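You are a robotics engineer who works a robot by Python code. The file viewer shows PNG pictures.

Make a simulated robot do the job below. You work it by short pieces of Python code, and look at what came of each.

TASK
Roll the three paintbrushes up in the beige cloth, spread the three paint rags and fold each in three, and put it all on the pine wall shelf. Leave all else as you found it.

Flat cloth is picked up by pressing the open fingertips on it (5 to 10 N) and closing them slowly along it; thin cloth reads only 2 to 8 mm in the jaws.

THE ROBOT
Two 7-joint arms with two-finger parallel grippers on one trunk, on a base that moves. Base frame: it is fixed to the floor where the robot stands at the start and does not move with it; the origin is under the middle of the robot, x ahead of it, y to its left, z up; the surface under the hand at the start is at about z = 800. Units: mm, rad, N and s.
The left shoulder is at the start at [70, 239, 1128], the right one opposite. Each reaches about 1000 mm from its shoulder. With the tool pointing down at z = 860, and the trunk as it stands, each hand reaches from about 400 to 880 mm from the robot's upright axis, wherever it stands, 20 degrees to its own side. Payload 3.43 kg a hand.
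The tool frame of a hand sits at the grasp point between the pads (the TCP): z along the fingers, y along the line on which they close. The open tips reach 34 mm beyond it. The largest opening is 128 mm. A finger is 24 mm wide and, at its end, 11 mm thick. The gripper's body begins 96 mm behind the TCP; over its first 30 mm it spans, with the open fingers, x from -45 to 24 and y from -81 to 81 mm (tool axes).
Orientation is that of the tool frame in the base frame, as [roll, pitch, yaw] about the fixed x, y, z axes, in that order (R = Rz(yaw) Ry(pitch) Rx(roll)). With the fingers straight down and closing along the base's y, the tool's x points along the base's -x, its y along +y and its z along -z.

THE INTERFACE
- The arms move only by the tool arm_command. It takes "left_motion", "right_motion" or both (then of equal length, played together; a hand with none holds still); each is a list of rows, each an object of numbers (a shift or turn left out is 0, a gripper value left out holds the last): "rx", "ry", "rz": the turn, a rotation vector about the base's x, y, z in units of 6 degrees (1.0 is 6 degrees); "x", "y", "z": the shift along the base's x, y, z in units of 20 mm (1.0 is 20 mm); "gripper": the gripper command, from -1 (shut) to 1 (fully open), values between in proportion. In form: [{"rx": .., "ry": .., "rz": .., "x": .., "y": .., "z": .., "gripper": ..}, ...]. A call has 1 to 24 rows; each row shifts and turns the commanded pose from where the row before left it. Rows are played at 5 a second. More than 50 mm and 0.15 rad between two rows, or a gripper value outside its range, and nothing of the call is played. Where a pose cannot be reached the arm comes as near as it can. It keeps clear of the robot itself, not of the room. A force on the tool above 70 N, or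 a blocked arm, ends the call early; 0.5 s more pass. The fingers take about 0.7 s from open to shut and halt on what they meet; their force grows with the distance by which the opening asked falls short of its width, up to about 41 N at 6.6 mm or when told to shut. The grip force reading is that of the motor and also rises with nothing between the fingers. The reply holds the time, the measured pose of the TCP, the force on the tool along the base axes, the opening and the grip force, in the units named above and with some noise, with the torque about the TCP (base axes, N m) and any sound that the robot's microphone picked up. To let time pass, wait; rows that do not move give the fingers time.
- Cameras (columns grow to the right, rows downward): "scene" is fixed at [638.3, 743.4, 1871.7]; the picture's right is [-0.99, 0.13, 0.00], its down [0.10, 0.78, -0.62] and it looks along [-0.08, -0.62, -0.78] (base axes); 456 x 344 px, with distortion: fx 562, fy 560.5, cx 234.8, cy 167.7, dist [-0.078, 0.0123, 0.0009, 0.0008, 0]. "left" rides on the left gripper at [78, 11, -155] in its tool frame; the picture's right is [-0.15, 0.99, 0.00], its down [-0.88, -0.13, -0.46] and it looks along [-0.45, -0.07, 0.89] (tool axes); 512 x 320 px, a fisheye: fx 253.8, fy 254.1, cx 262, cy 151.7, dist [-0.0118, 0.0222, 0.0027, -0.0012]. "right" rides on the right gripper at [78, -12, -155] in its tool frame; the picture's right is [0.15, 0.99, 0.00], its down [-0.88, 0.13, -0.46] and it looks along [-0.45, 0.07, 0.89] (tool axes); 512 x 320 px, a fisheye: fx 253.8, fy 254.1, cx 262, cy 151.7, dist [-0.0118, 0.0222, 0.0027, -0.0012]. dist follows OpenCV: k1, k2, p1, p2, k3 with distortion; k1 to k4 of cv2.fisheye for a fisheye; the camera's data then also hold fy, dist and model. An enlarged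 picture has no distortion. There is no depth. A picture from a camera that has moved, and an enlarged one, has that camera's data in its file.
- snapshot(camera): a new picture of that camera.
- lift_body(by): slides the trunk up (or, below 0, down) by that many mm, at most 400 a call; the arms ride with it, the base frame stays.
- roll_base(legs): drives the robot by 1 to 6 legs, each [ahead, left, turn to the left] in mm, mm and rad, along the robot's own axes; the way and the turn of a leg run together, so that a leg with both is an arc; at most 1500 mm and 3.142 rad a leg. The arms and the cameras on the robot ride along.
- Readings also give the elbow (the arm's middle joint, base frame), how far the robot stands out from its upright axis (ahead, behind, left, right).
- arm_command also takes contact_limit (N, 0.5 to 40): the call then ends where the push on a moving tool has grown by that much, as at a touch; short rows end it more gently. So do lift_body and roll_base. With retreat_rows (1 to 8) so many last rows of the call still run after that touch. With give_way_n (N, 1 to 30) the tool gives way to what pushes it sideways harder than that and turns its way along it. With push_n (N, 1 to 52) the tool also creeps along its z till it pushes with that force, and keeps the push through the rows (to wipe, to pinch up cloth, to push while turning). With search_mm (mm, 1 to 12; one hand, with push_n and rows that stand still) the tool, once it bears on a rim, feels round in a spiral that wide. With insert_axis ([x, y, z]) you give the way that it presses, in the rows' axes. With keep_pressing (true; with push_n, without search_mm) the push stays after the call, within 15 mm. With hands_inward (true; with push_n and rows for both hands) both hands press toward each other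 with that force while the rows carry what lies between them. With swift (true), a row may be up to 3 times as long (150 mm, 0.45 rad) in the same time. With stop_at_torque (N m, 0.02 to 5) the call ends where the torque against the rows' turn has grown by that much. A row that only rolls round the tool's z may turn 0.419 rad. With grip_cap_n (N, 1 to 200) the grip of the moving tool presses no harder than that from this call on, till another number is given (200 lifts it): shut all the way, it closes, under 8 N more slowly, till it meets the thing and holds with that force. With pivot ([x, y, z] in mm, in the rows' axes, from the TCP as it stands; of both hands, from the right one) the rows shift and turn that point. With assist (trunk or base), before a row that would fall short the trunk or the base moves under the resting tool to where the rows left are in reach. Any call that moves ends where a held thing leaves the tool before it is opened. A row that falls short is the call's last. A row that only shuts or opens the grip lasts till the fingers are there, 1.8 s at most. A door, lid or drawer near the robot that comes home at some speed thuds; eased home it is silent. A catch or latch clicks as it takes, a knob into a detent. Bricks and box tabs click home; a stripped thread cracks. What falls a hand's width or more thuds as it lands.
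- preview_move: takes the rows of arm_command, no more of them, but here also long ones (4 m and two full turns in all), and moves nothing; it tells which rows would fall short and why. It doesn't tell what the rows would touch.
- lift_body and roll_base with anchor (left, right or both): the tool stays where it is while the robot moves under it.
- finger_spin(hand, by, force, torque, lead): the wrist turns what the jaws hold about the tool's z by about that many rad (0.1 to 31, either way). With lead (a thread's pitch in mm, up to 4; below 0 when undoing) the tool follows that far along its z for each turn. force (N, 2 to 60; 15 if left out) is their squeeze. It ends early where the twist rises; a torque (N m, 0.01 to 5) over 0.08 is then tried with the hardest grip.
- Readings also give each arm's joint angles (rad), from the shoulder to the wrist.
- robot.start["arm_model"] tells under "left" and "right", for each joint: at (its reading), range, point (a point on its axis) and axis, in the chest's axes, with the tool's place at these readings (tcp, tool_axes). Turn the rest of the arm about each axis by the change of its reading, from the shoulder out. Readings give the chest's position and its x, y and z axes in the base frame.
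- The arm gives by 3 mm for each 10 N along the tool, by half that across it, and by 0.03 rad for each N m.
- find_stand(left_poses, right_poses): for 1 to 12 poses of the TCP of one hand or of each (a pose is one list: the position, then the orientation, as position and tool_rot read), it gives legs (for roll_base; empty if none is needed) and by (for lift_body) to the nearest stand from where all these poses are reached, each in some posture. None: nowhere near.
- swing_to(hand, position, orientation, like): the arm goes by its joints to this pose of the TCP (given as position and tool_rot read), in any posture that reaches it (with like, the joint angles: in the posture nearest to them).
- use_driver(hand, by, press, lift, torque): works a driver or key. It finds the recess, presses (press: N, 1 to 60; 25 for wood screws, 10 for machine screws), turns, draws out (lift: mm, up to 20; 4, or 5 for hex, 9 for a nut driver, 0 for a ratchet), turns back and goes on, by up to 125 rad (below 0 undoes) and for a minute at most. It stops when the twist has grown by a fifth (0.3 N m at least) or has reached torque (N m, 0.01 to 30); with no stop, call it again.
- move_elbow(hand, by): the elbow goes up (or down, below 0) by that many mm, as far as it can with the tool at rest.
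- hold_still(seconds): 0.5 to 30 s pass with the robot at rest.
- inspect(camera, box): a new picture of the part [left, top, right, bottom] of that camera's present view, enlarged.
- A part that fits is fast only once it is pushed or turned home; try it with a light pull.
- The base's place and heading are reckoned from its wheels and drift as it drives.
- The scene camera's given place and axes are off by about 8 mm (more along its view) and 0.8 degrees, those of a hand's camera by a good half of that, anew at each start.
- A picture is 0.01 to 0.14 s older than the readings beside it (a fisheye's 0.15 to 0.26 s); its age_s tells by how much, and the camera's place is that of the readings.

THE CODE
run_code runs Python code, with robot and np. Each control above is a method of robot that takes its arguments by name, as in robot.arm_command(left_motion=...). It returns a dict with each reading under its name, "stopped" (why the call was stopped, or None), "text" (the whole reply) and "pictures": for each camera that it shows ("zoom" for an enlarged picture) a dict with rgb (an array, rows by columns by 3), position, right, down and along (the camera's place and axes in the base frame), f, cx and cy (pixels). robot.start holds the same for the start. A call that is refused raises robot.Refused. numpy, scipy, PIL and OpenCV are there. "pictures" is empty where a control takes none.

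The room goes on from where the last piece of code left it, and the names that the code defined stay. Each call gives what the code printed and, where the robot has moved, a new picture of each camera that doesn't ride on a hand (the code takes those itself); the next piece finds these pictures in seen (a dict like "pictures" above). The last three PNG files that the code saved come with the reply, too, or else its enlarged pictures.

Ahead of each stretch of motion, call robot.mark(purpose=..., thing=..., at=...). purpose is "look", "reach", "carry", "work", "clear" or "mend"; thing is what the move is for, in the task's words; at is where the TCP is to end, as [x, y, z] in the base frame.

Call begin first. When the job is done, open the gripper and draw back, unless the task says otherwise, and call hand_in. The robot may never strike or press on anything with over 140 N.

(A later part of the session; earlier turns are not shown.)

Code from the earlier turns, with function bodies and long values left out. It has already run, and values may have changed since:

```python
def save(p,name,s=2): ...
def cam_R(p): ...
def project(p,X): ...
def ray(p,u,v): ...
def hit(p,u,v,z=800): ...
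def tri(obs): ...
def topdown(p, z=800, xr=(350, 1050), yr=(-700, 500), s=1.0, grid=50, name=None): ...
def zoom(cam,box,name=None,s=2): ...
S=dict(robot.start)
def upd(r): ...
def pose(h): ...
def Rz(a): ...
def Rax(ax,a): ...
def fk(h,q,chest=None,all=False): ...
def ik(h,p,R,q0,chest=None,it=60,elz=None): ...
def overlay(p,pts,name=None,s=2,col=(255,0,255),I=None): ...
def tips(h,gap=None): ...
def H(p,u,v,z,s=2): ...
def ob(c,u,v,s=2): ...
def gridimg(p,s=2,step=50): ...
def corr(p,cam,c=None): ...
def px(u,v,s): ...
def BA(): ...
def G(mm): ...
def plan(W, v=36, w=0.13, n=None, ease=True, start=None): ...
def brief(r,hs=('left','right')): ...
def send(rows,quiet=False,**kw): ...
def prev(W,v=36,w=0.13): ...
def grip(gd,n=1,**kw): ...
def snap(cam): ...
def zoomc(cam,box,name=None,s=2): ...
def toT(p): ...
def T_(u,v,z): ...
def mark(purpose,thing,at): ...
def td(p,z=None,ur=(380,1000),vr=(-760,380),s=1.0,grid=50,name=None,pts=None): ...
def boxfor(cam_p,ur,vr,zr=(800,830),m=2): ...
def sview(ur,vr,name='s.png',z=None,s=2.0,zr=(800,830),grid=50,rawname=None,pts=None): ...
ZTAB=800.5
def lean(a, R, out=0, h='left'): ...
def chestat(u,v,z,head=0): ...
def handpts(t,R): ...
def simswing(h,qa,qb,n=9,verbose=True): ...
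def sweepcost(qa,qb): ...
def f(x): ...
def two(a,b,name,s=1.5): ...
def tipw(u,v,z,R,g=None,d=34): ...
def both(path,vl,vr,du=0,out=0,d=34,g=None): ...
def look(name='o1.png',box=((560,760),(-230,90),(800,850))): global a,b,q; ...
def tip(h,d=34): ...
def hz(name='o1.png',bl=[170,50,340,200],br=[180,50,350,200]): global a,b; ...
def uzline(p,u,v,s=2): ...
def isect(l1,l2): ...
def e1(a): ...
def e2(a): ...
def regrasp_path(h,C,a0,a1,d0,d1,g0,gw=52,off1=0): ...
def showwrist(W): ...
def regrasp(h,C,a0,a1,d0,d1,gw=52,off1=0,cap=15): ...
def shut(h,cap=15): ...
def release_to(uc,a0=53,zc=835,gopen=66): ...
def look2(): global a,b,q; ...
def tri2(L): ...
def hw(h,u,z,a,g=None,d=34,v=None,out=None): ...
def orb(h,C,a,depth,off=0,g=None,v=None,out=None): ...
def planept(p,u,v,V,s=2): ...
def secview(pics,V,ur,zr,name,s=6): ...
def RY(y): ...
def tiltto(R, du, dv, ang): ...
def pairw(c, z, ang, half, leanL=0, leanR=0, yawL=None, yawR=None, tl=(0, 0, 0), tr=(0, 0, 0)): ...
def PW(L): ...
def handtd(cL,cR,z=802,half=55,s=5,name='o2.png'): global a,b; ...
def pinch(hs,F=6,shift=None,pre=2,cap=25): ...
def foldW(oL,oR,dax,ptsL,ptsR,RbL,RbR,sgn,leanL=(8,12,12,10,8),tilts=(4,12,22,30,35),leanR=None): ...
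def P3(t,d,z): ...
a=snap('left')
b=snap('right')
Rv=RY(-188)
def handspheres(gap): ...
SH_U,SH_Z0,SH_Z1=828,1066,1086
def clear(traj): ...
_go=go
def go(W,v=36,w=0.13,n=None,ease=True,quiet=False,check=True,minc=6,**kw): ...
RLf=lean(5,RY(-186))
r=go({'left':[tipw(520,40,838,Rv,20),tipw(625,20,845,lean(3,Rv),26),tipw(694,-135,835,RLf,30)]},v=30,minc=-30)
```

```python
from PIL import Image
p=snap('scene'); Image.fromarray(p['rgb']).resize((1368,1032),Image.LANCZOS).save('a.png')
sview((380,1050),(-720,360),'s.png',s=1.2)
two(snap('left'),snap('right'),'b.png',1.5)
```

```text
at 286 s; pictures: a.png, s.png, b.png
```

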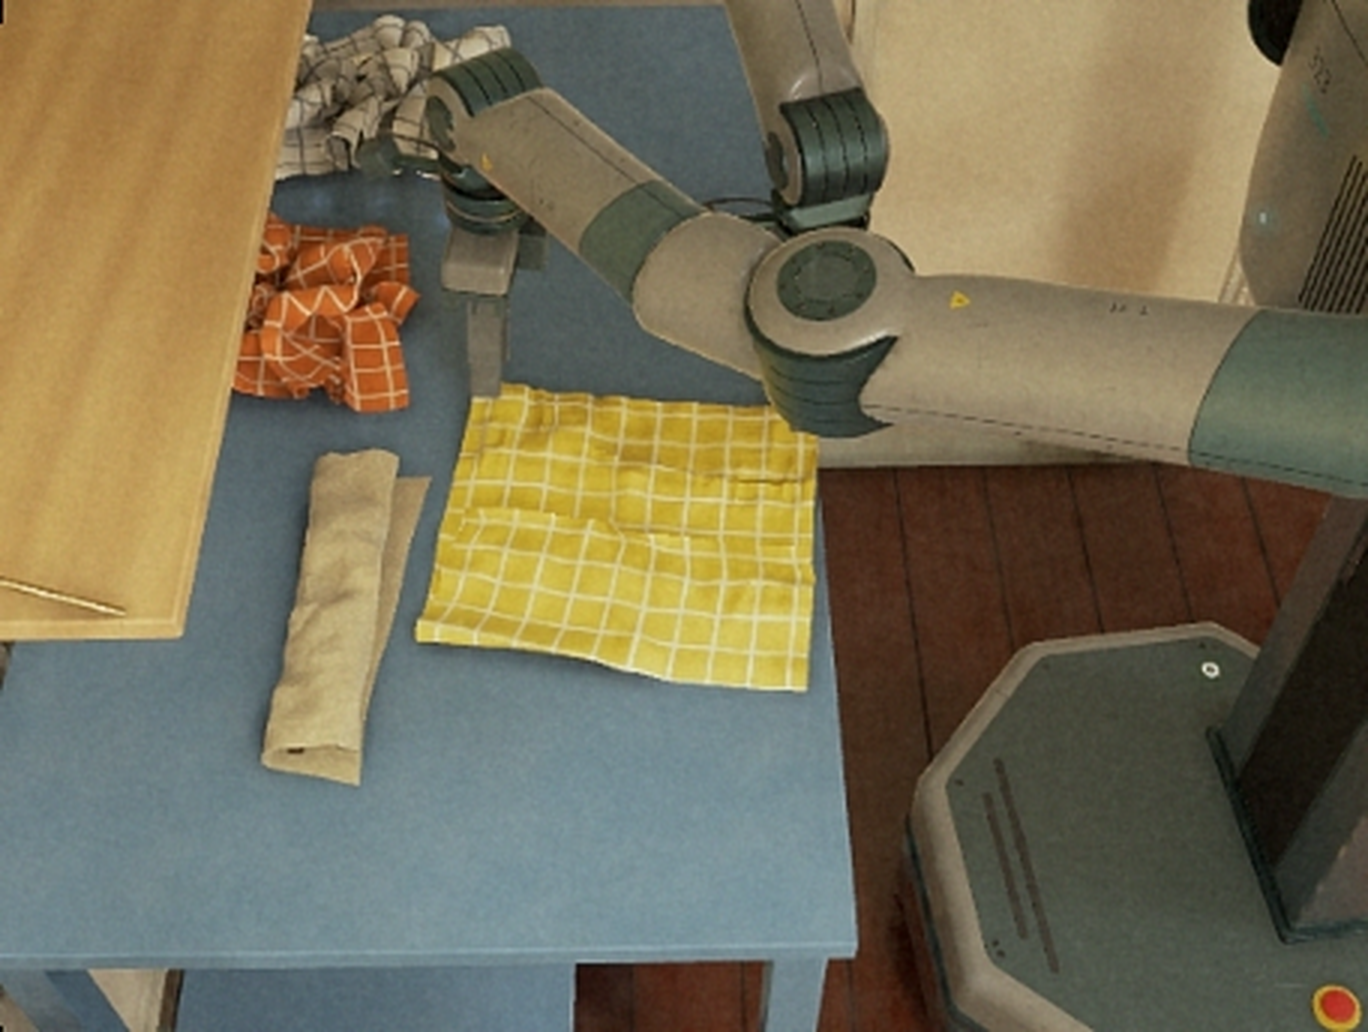

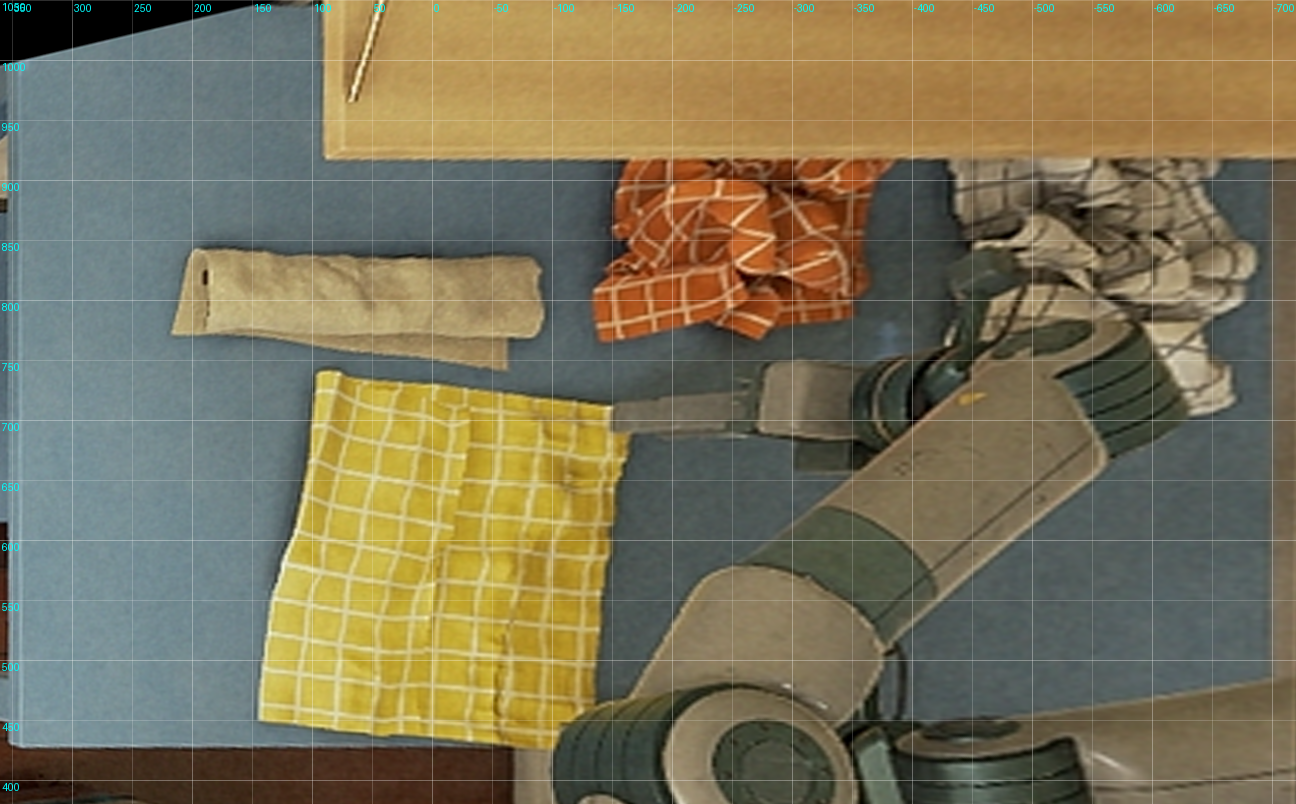

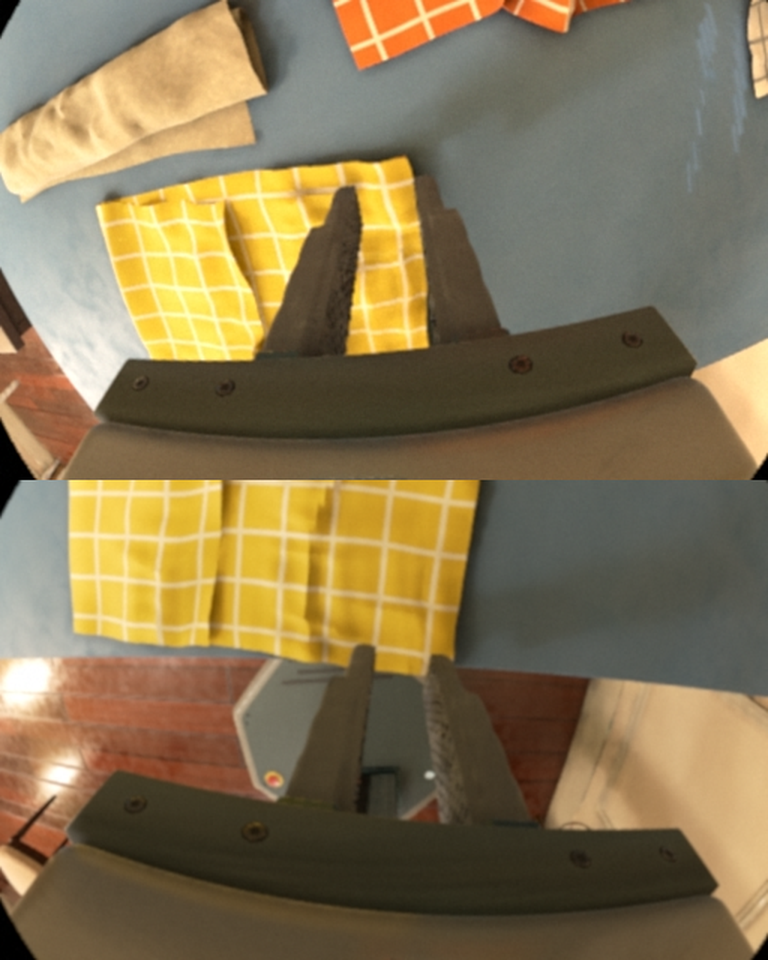

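```python
handtd((685,-140),(455,-115),half=60,s=5)
q=sview((400,760),(-200,170),'s.png',s=3,rawname='sr.png')
print(tip('left'),tip('right'))
```

```text
[ 694.64 -139.25  838.72] [437.66 -99.4  834.7 ]
at 286 s; pictures: o2.png, sr.png, s.png
```

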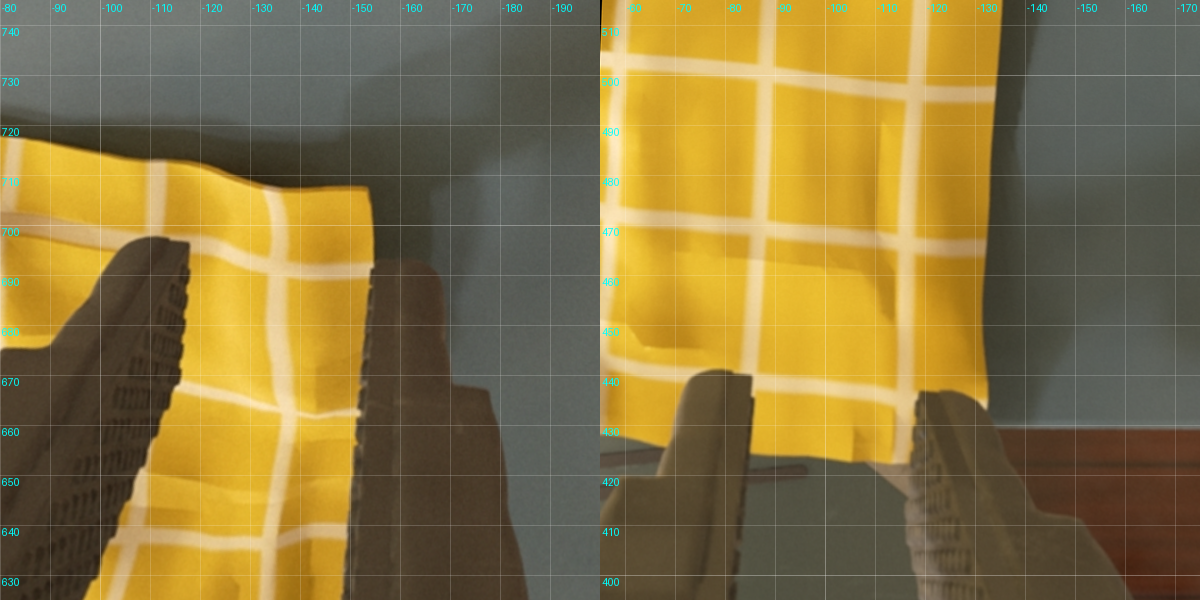

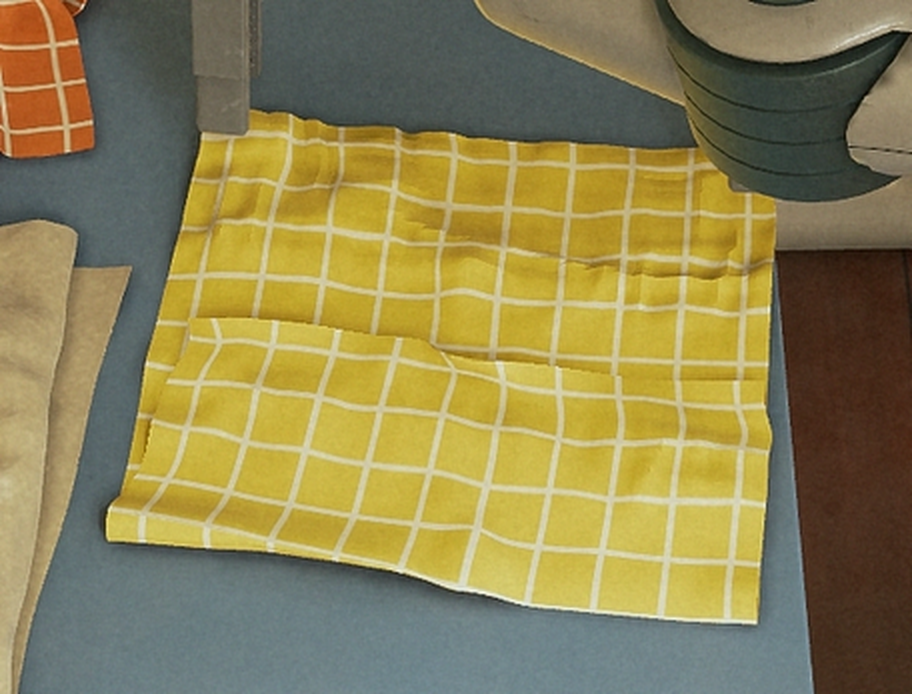

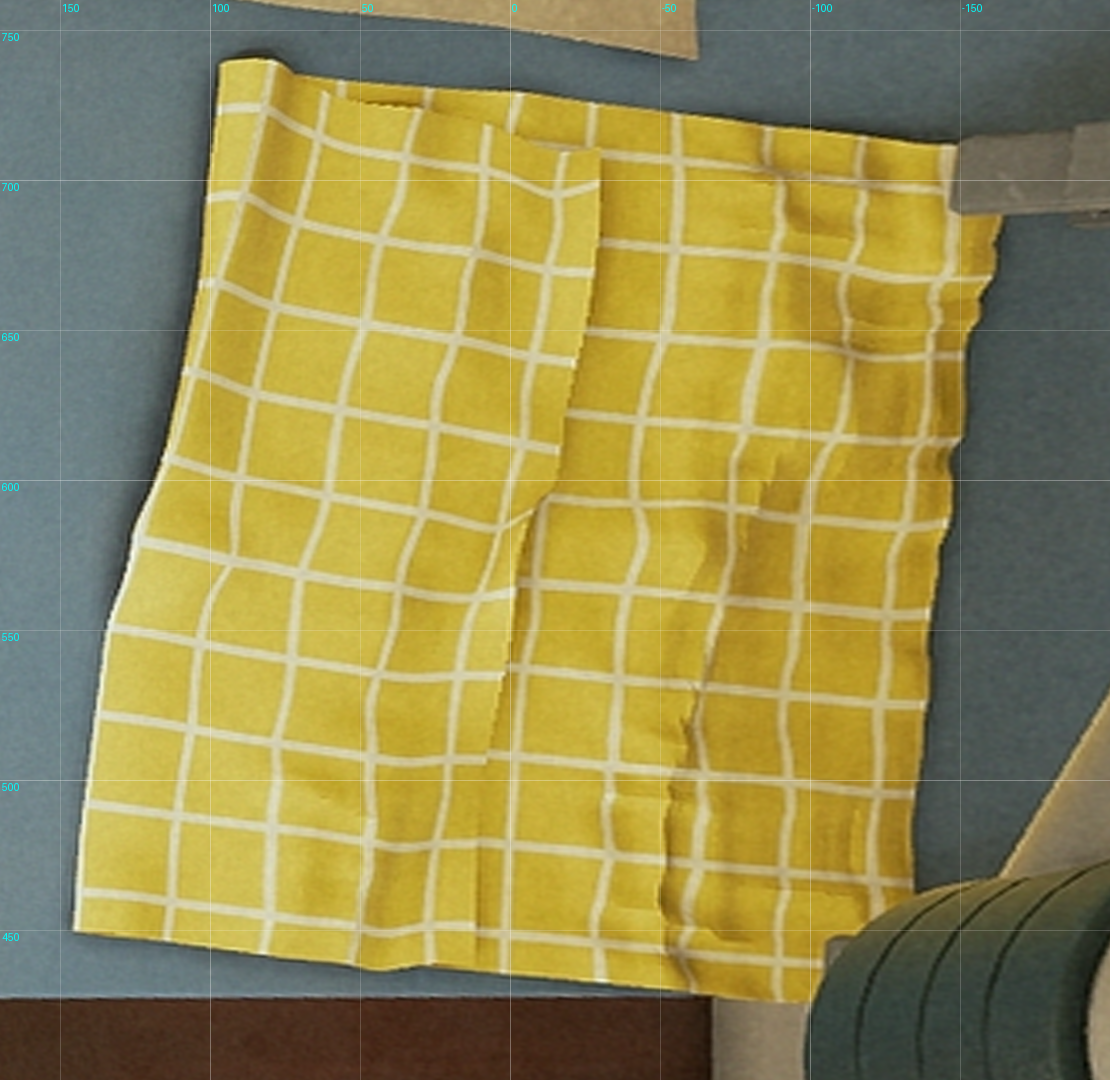

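```python
def tritd(L):
    # L: (pic,u,v,z) points read from top-down views made at height z
    O=[]
    for p,u,v,z in L:
        uv=project(p,np.array([T_(u,v,z)]))[0]; O.append((p,uv[0],uv[1]))
    X,e=tri(O); return np.round(toT(X),1),np.round(e,1)
print(tritd([(a,691,-136,802),(q,697,-146,802.5)]))
print(tritd([(a,662.5,-137.5,802),(q,667,-141.5,802.5)]))
print(tritd([(a,707.5,-135,802),(q,711.5,-145.5,802.5)]))
print(tritd([(a,712.5,-111,802),(q,714,-117,802.5)]))
print(tritd([(b,497,-118,802),(q,496.5,-122,802.5)]))
print(tritd([(b,466,-116.5,802),(q,466.5,-121,802.5)]))
print(tritd([(b,470,-87,802),(q,469.5,-92,802.5)]))
```

```text
(array([ 694.9, -137.1,  812.9]), array([0.9, 0.9]))
(array([ 665.7, -137.8,  807.5]), array([1., 1.]))
(array([ 709.9, -136.4,  812.7]), array([0.1, 0.1]))
(array([ 713.4, -112.4,  807.7]), array([0.2, 0.2]))
(array([ 497.1, -117.3,  807.8]), array([0.3, 0.3]))
(array([ 467.2, -115.8,  808.4]), array([0.2, 0.2]))
(array([470.5, -87.2, 808. ]), array([0.6, 0.6]))
at 286 s; pictures: none, as the robot has not moved
```

```python
dax=np.array([0.092,0.996])
eL=np.array([691,-154.0]); eR=np.array([447,-131.5])
for ln,tl in ((6,0),(8,2),(10,2),(10,3)):
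    RLp=tiltto(lean(ln,RY(-185.3)),*(-dax),tl); RRp=tiltto(RY(-185.3),*(-dax),3)
    cL=eL+10*dax; cR=eR+10*dax
    W={'left':[tipw(*cL,803,RLp,28)],'right':[tipw(*cR,803,RRp,28)]}
    print(ln,tl); prev(W)
```

```text
6 0
every row is in reach
8 2
every row is in reach
10 2
every row is in reach
10 3
every row is in reach
at 286 s; pictures: scene
```

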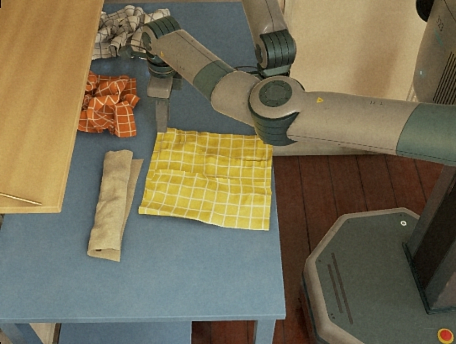

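```python
RLp=tiltto(lean(8,RY(-185.3)),*(-dax),2.5); RRp=tiltto(RY(-185.3),*(-dax),3)
cL=eL+9*dax; cR=eR+10*dax
W={'left':[tipw(*cL,822,RLp,28),tipw(*cL,806,RLp,28)],'right':[tipw(*cR,820,RRp,28),tipw(*cR,805,RRp,28)]}
mark('reach','yellow paint rag',W['left'][-1][0])
go(W,v=16)
print(tip('left'),tip('right'))
hz()
```

```text
clearance {'hands': (54, 4), 'shelf': (40, 0), 'table': (124, 5), 'wall': (474, 3)}
t 289.0 stopped: None
  left uvz [ 686.4 -145.4  839.8] zaxisT [ 0.14  0.04 -0.99] F [-0.3, -0.6, 0.4] gap 29.1 0.0 q [1.34, -0.35, -1.58, 0.75, 1.23, -1.41, -2.21] elb [ 440.  110. 1120.]
  right uvz [ 447.6 -124.   838.5] zaxisT [ 0.    0.05 -1.  ] F [0.8, 0.1, 0.6] gap 26.3 0.0 q [1.68, 0.67, -2.16, 2.3, -1.89, 1.08, 1.88] elb [ 474. -435. 1230.]
   left joints allow a turn about the tool's z of: [0.698, -4.712] | right joints allow a turn about the tool's z of: [1.222, -5.061]
[ 691.28 -144.03  806.18] [ 447.66 -122.22  804.55]
at 289 s; pictures: scene, o1.png
```

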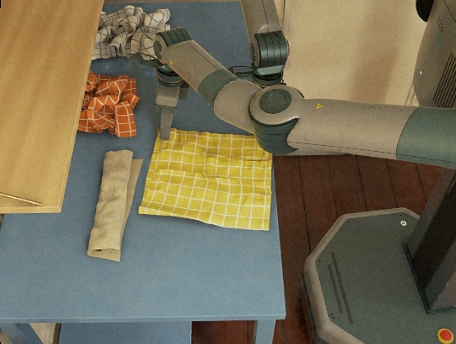

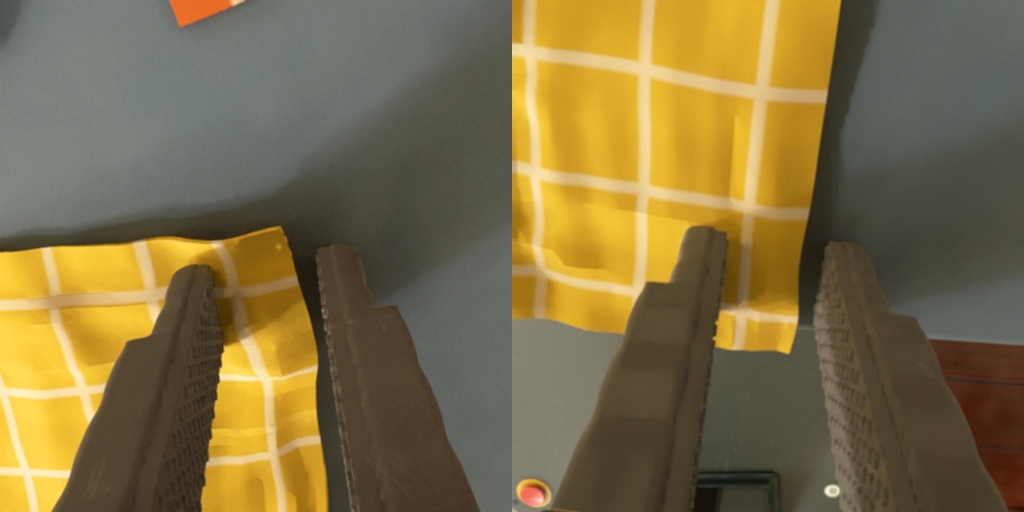

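```python
r=pinch(['left','right'],F=6)
print(tip('left'),tip('right'))
hz()
```

```text
t 296.1 stopped: None
  left uvz [ 686.8 -145.3  836.7] zaxisT [ 0.14  0.04 -0.99] F [-1.3, 0.6, 5.3] gap 1.8 24.5 q [1.34, -0.36, -1.58, 0.74, 1.23, -1.41, -2.22] elb [ 440.  109. 1118.]
  right uvz [ 447.3 -123.5  835. ] zaxisT [ 0.01  0.05 -1.  ] F [0.5, -0.8, 6.0] gap 0.0 9.0 q [1.67, 0.67, -2.16, 2.29, -1.9, 1.08, 1.88] elb [ 475. -433. 1227.]
   left joints allow a turn about the tool's z of: [0.698, -4.538] | right joints allow a turn about the tool's z of: [1.222, -5.061]
[ 691.69 -143.88  803.09] [ 447.53 -121.83  801.04]
at 296 s; pictures: scene, o1.png
```

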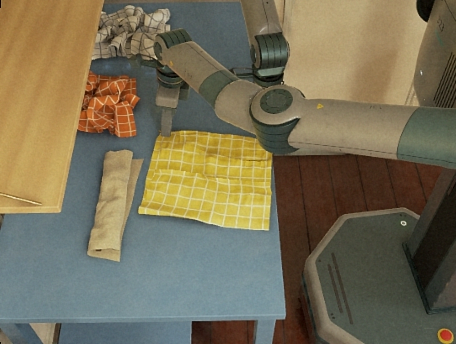

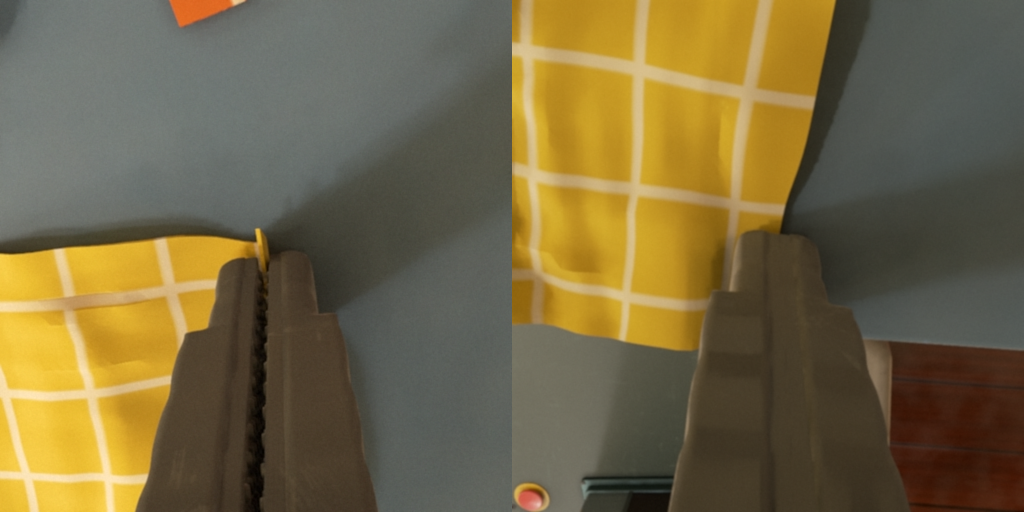

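```python
RRp=tiltto(RY(-185.3),*(-dax),1.0)
cR=np.array([448.5,-113.0])
W={'right':[tipw(447.5,-121.5,808,RRp,6),tipw(*cR,809,RRp,29)]}
mark('mend','yellow paint rag',W['right'][-1][0])
go(W,v=10,n=4)
print(tip('right'))
handtd((685,-140),(455,-115),half=45,s=6)
hz()
```

```text
clearance {'hands': (51, 2), 'shelf': (272, 4), 'table': (125, 0), 'wall': (496, 0)}
t 297.3 stopped: None
  right uvz [ 448.9 -114.1  841.4] zaxisT [ 0.    0.02 -1.  ] F [0.2, 0.4, 0.7] gap 29.1 0.0 q [1.68, 0.62, -2.15, 2.28, -1.86, 1.12, 1.91] elb [ 483. -416. 1232.]
   right joints allow a turn about the tool's z of: [1.222, -5.061]
[ 448.92 -113.5   807.41]
at 297 s; pictures: scene, o2.png, o1.png
```

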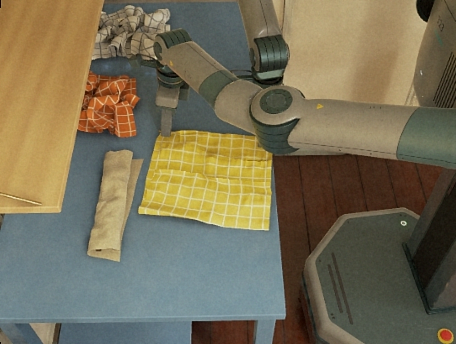

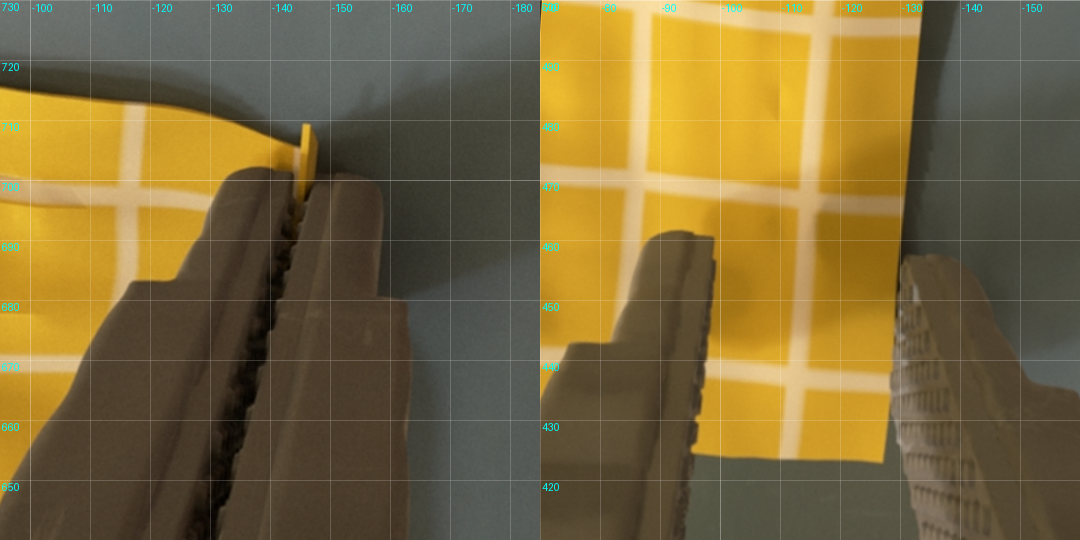

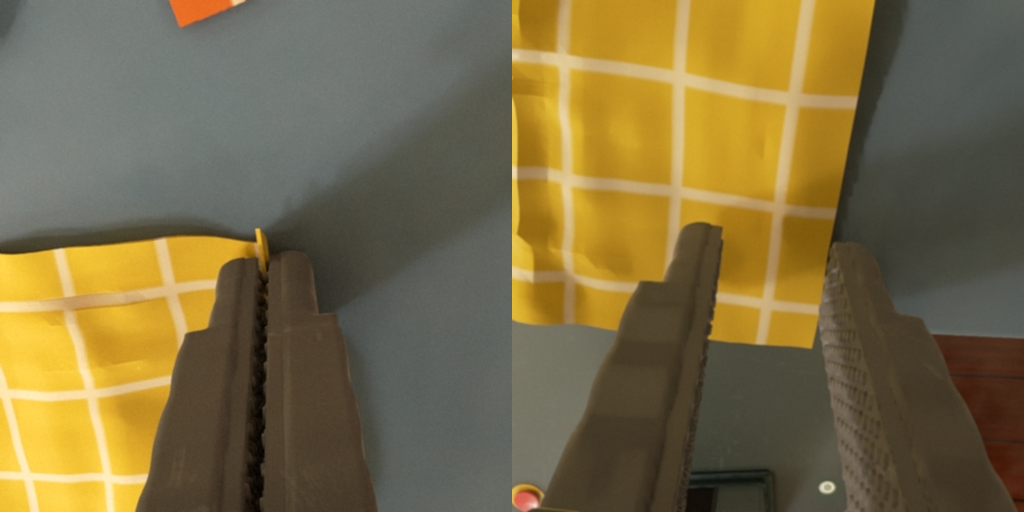

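```python
go({'right':[tipw(448.7,-116,803,RRp,29)]},n=1,quiet=True)
r=pinch(['right'],F=8)
print(tip('right'))
hz()
```

```text
t 300.8 stopped: None
  right uvz [ 449.  -115.3  835. ] zaxisT [ 0.    0.02 -1.  ] F [0.3, 0.7, 8.1] gap 2.6 25.1 q [1.67, 0.63, -2.15, 2.27, -1.88, 1.11, 1.89] elb [ 482. -418. 1226.]
   right joints allow a turn about the tool's z of: [1.222, -5.061]
[ 449.12 -114.63  801.01]
at 301 s; pictures: scene, o1.png
```

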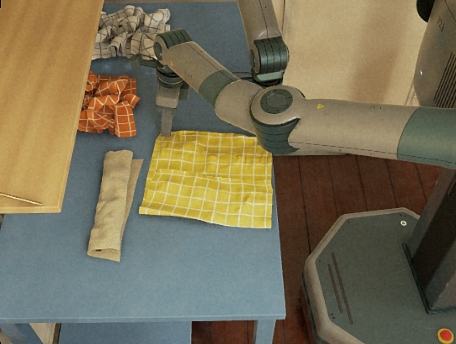

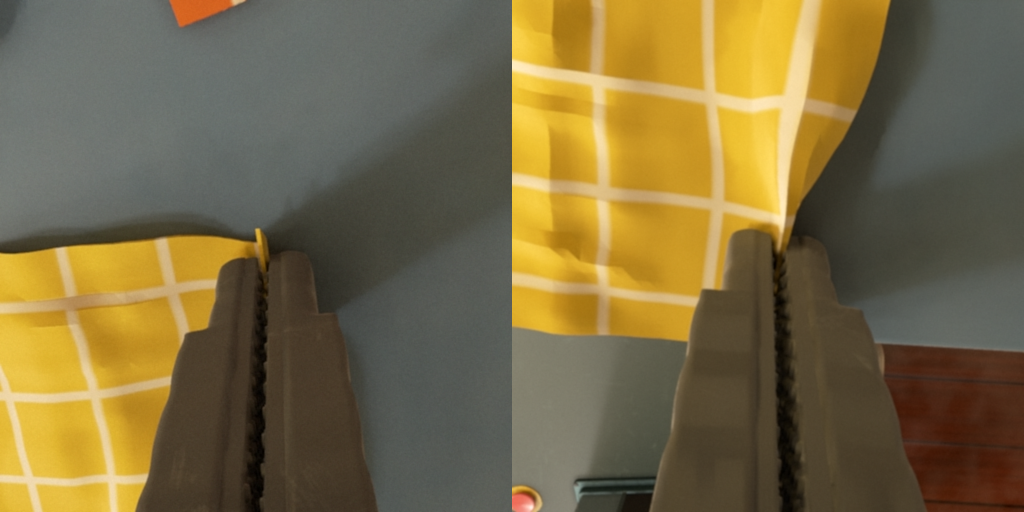

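```python
q=sview((400,760),(-200,170),'s.png',s=3)
```

```text
at 301 s; pictures: s.png
```

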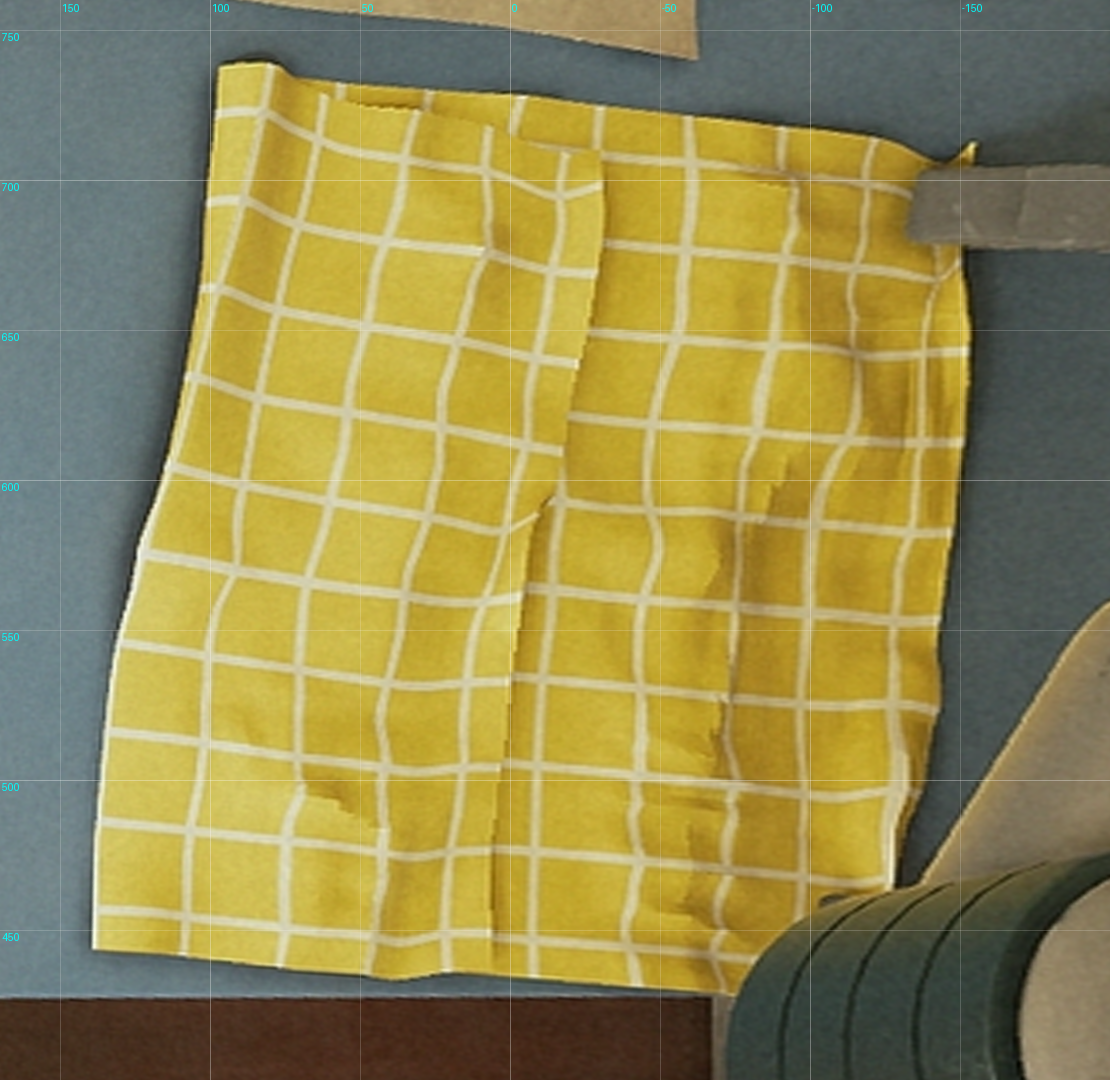

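```python
oL=np.array([704.4,-35.0]); oR=np.array([456.5,-5.0])
dL=np.array([717-691.7,74+143.9]); dL/=np.linalg.norm(dL); dR=np.array([464-449,104+114.6]); dR/=np.linalg.norm(dR)
pts=[(-101,833),(-62,883),(0,903),(62,880),(97,840),(110,818)]
tl=[2,8,16,26,33,35]; ln=[9,12,13,12,10,10]
W={'left':[],'right':[]}
for (s_,z_),t_,l_ in zip(pts,tl,ln):
    pl=oL+s_*dL; pr=oR+s_*dR
    W['left'].append(tipw(*pl,z_,tiltto(lean(l_,RY(-185.3)),*dax,t_)))
    W['right'].append(tipw(*pr,z_,tiltto(RY(-185.3),*dax,t_)))
mark('work','yellow paint rag',W['left'][-1][0])
go(W,v=24,w=0.1)
print(tip('left'),tip('right'))
q=sview((400,760),(-200,170),'s.png',s=2.5)
hz(bl=[130,30,380,230],br=[140,30,390,230])
```

```text
clearance {'hands': (35, 7), 'shelf': (34, 12), 'table': (77, 16), 'wall': (476, 0)}
t 304.5 stopped: None
  left uvz [712.2  95.8 843.7] zaxisT [ 0.12 -0.57 -0.82] F [-1.7, 1.0, -1.0] gap 1.8 24.0 q [1.13, 0.38, -1.22, 1.26, 1.54, -1.13, -2.58] elb [ 400.  419. 1044.]
  right uvz [465.2 125.  843.9] zaxisT [-0.06 -0.57 -0.82] F [3.0, 0.5, 1.2] gap 2.6 25.0 q [1.61, -0.29, -2.12, 1.36, -1.28, 1.63, 1.77] elb [ 480.  -37. 1206.]
   left joints allow a turn about the tool's z of: [0.349, -5.585] | right joints allow a turn about the tool's z of: [1.222, -4.712]
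[716.38  76.58 815.97] [463.31 105.73 815.99]
at 305 s; pictures: scene, s.png, o1.png
```

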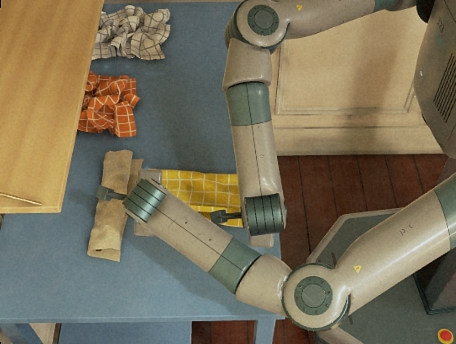

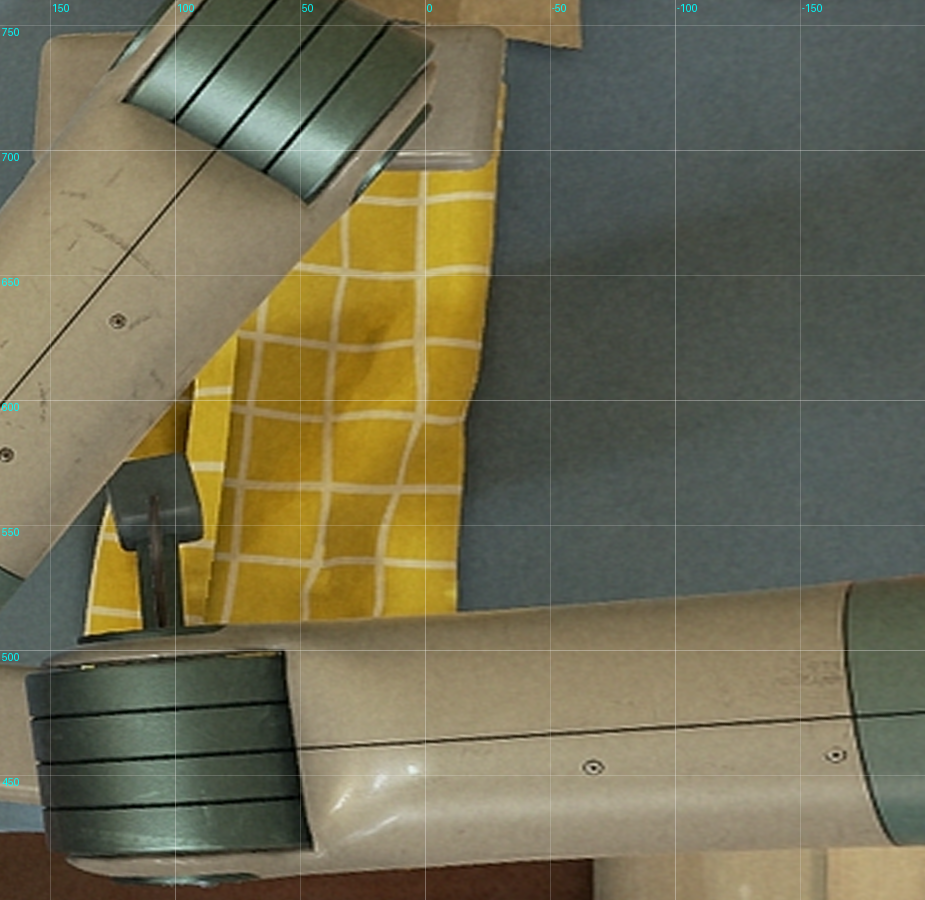

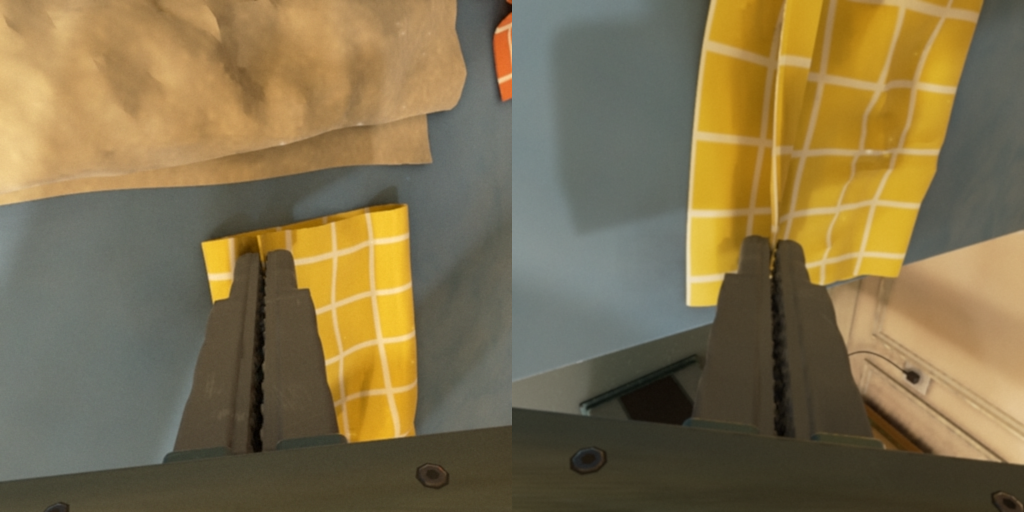

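```python
W={}
for h,l_ in (('left',10),('right',0)):
    t=tip(h); R=pose(h)[1]
    R2=tiltto(lean(l_,RY(-185.3)),*dax,20)
    W[h]=[tipw(t[0],t[1]+2,t[2]+2,R,20),tipw(t[0]+1,t[1]+20,t[2]+5,R,22),tipw(t[0]+2,t[1]+42,t[2]+28,R2,22)]
mark('clear','yellow paint rag',W['left'][-1][0])
go(W,v=14,grip_cap_n=200)
q=sview((400,760),(-200,170),'s.png',s=2.5)
hz(bl=[130,30,380,230],br=[140,0,390,200])
```

```text
clearance {'hands': (51, 1), 'shelf': (30, 6), 'table': (75, 0), 'wall': (798, 0)}
t 307.1 stopped: None
  left uvz [713.8 127.4 874.7] zaxisT [ 0.14 -0.34 -0.93] F [0.1, 0.4, -1.8] gap 20.8 0.1 q [1.27, 0.39, -1.34, 1.34, 1.41, -1.26, -2.43] elb [ 417.  424. 1094.]
  right uvz [466.2 156.4 875.2] zaxisT [-0.03 -0.34 -0.94] F [0.8, 0.9, 0.8] gap 20.5 0.0 q [1.68, -0.2, -2.0, 1.51, -1.33, 1.47, 1.83] elb [ 494.  -72. 1239.]
   left joints allow a turn about the tool's z of: [0.524, -5.411] | right joints allow a turn about the tool's z of: [1.222, -4.712]
at 307 s; pictures: scene, s.png, o1.png
```

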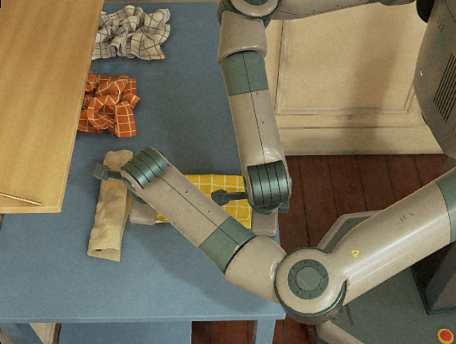

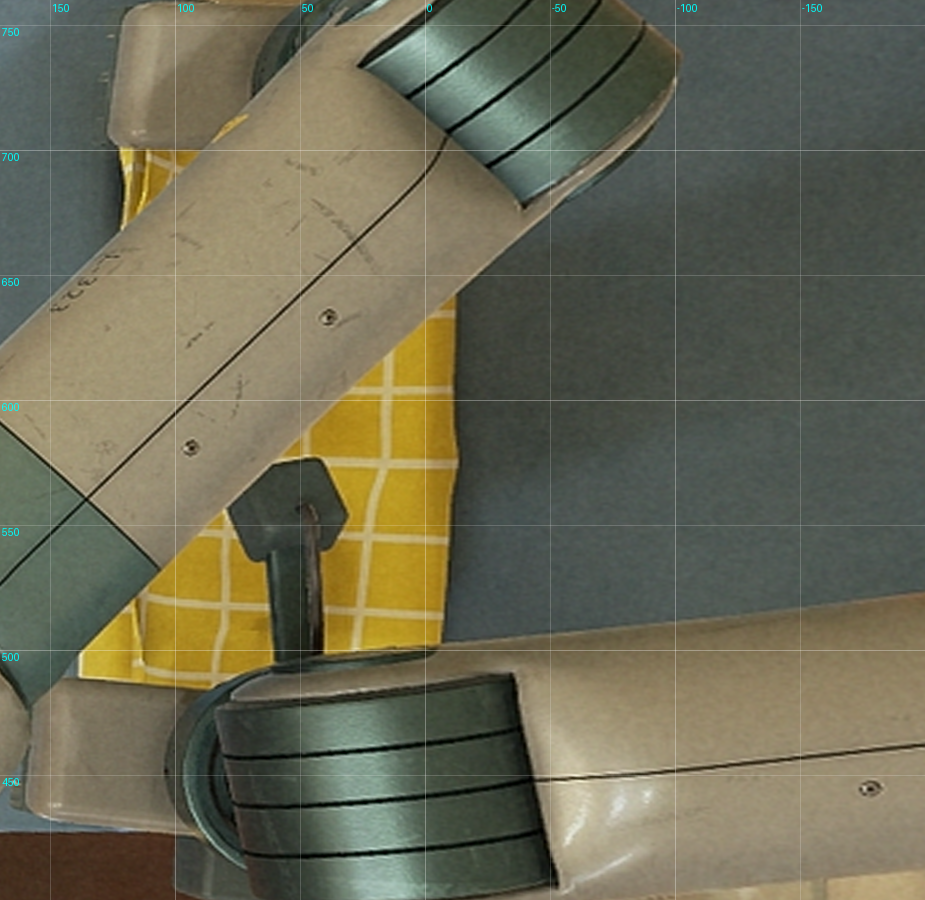

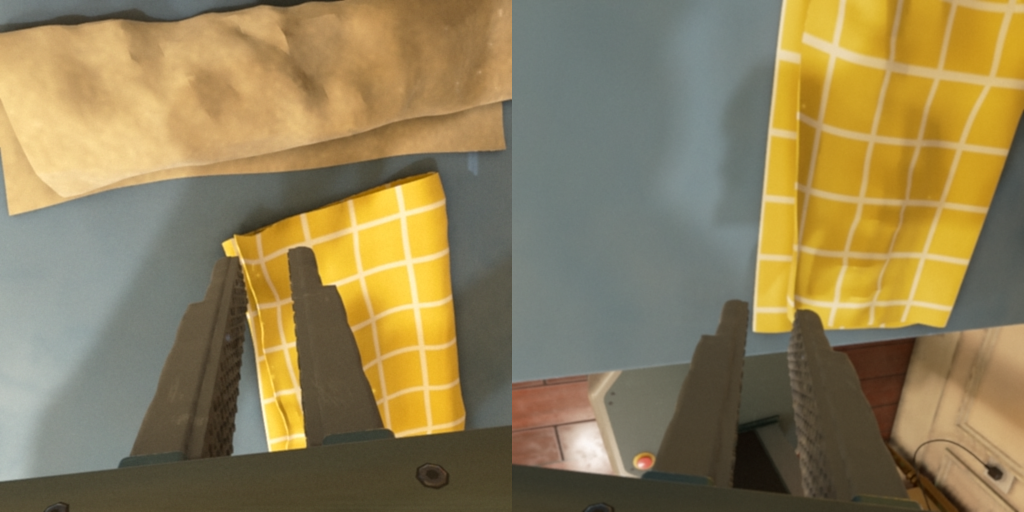

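```python
a=snap('left'); b=snap('right')
az=zoomc('left',[150,40,400,230]); bz=zoomc('right',[200,0,420,190])
I1=td(az,806,(600,780),(-40,170),3,10); I2=td(bz,806,(420,600),(-20,190),3,10)
Image.fromarray(np.hstack([np.array(I1),np.array(I2)])).save('o2.png')
save(bz,'o1.png',2)
print(tip('left'),tip('right'))
```

```text
[718.67 115.94 843.06] [465.03 144.74 843.27]
at 307 s; pictures: o2.png, o1.png
```

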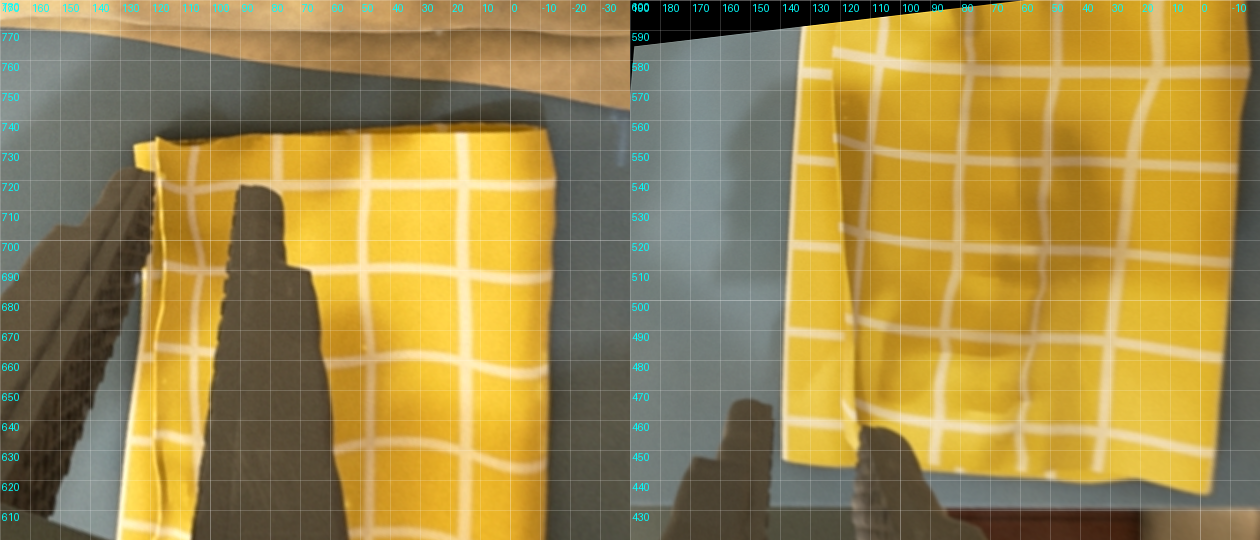

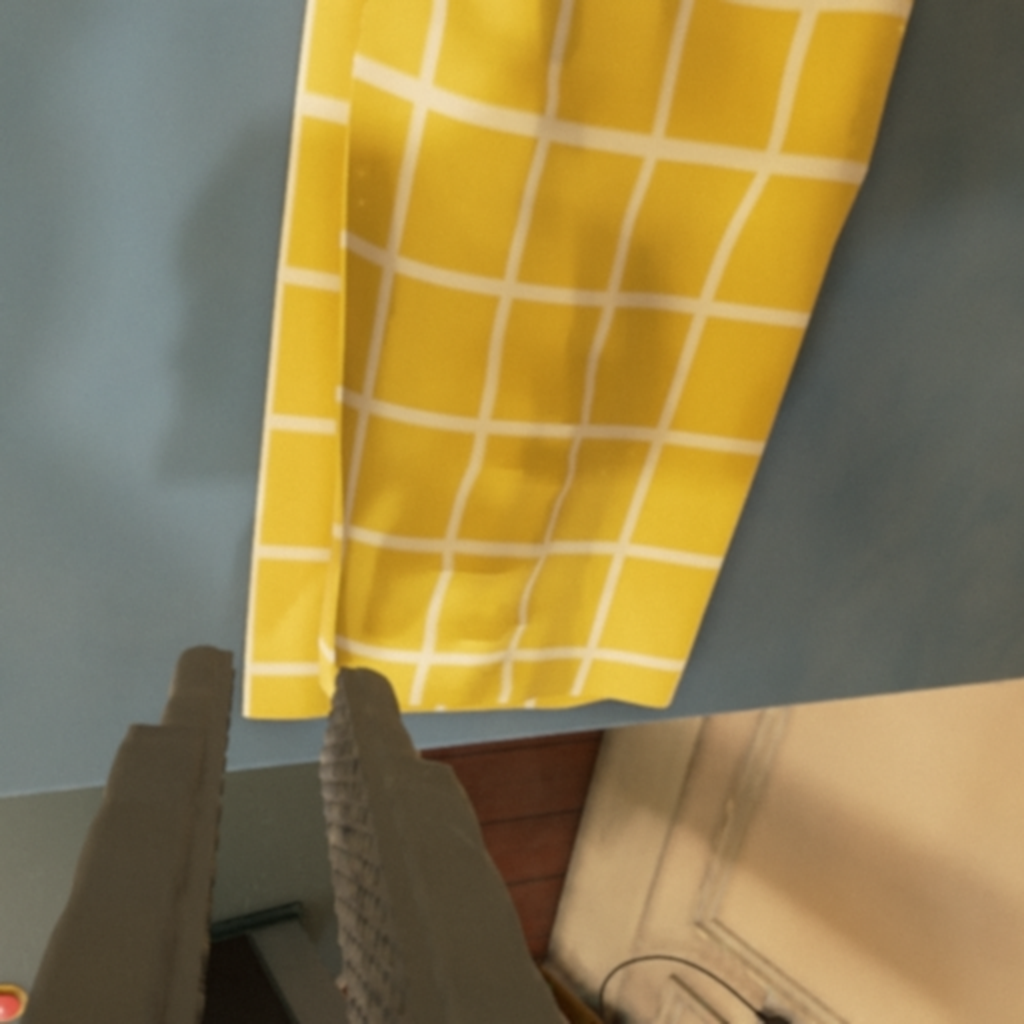

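```python
RLs=lean(6,RY(-183)); RRs=RY(-183)
W={'left':[tipw(700,84,836,tiltto(RLs,0,1,6),22),tipw(697,84,815,RLs,22),tipw(697,103,808,RLs,22)],
   'right':[tipw(474,96,836,tiltto(RRs,0,1,6),22),tipw(477,92,813,RRs,22),tipw(477,110,806,RRs,22)]}
RRe=tiltto(RRs,0,-1,0)
Wp={'left':W['left']+[tipw(697,293,805,RLs,22)],'right':W['right']+[tipw(477,300,803,RRe,22)]}
prev(Wp)
mark('reach','yellow paint rag',W['left'][-1][0])
go(W,v=16)
hz(bl=[130,30,380,230],br=[140,0,390,200])
```

```text
every row is in reach
clearance {'hands': (41, 7), 'shelf': (31, 0), 'table': (131, 8), 'wall': (711, 6)}
t 309.1 stopped: None
  left uvz [693.8 102.2 842.2] zaxisT [ 0.1  -0.   -0.99] F [-0.8, -0.1, 0.4] gap 20.8 0.0 q [1.32, 0.23, -1.51, 1.3, 1.25, -1.45, -2.23] elb [ 445.  357. 1107.]
  right uvz [476.6 110.1 839.8] zaxisT [ 0.   -0.01 -1.  ] F [0.5, 0.1, 1.1] gap 20.5 0.2 q [1.64, 0.09, -2.02, 1.83, -1.62, 1.13, 1.91] elb [ 524. -190. 1225.]
   left joints allow a turn about the tool's z of: [0.698, -4.887] | right joints allow a turn about the tool's z of: [1.047, -4.887]
at 309 s; pictures: scene, o1.png
```

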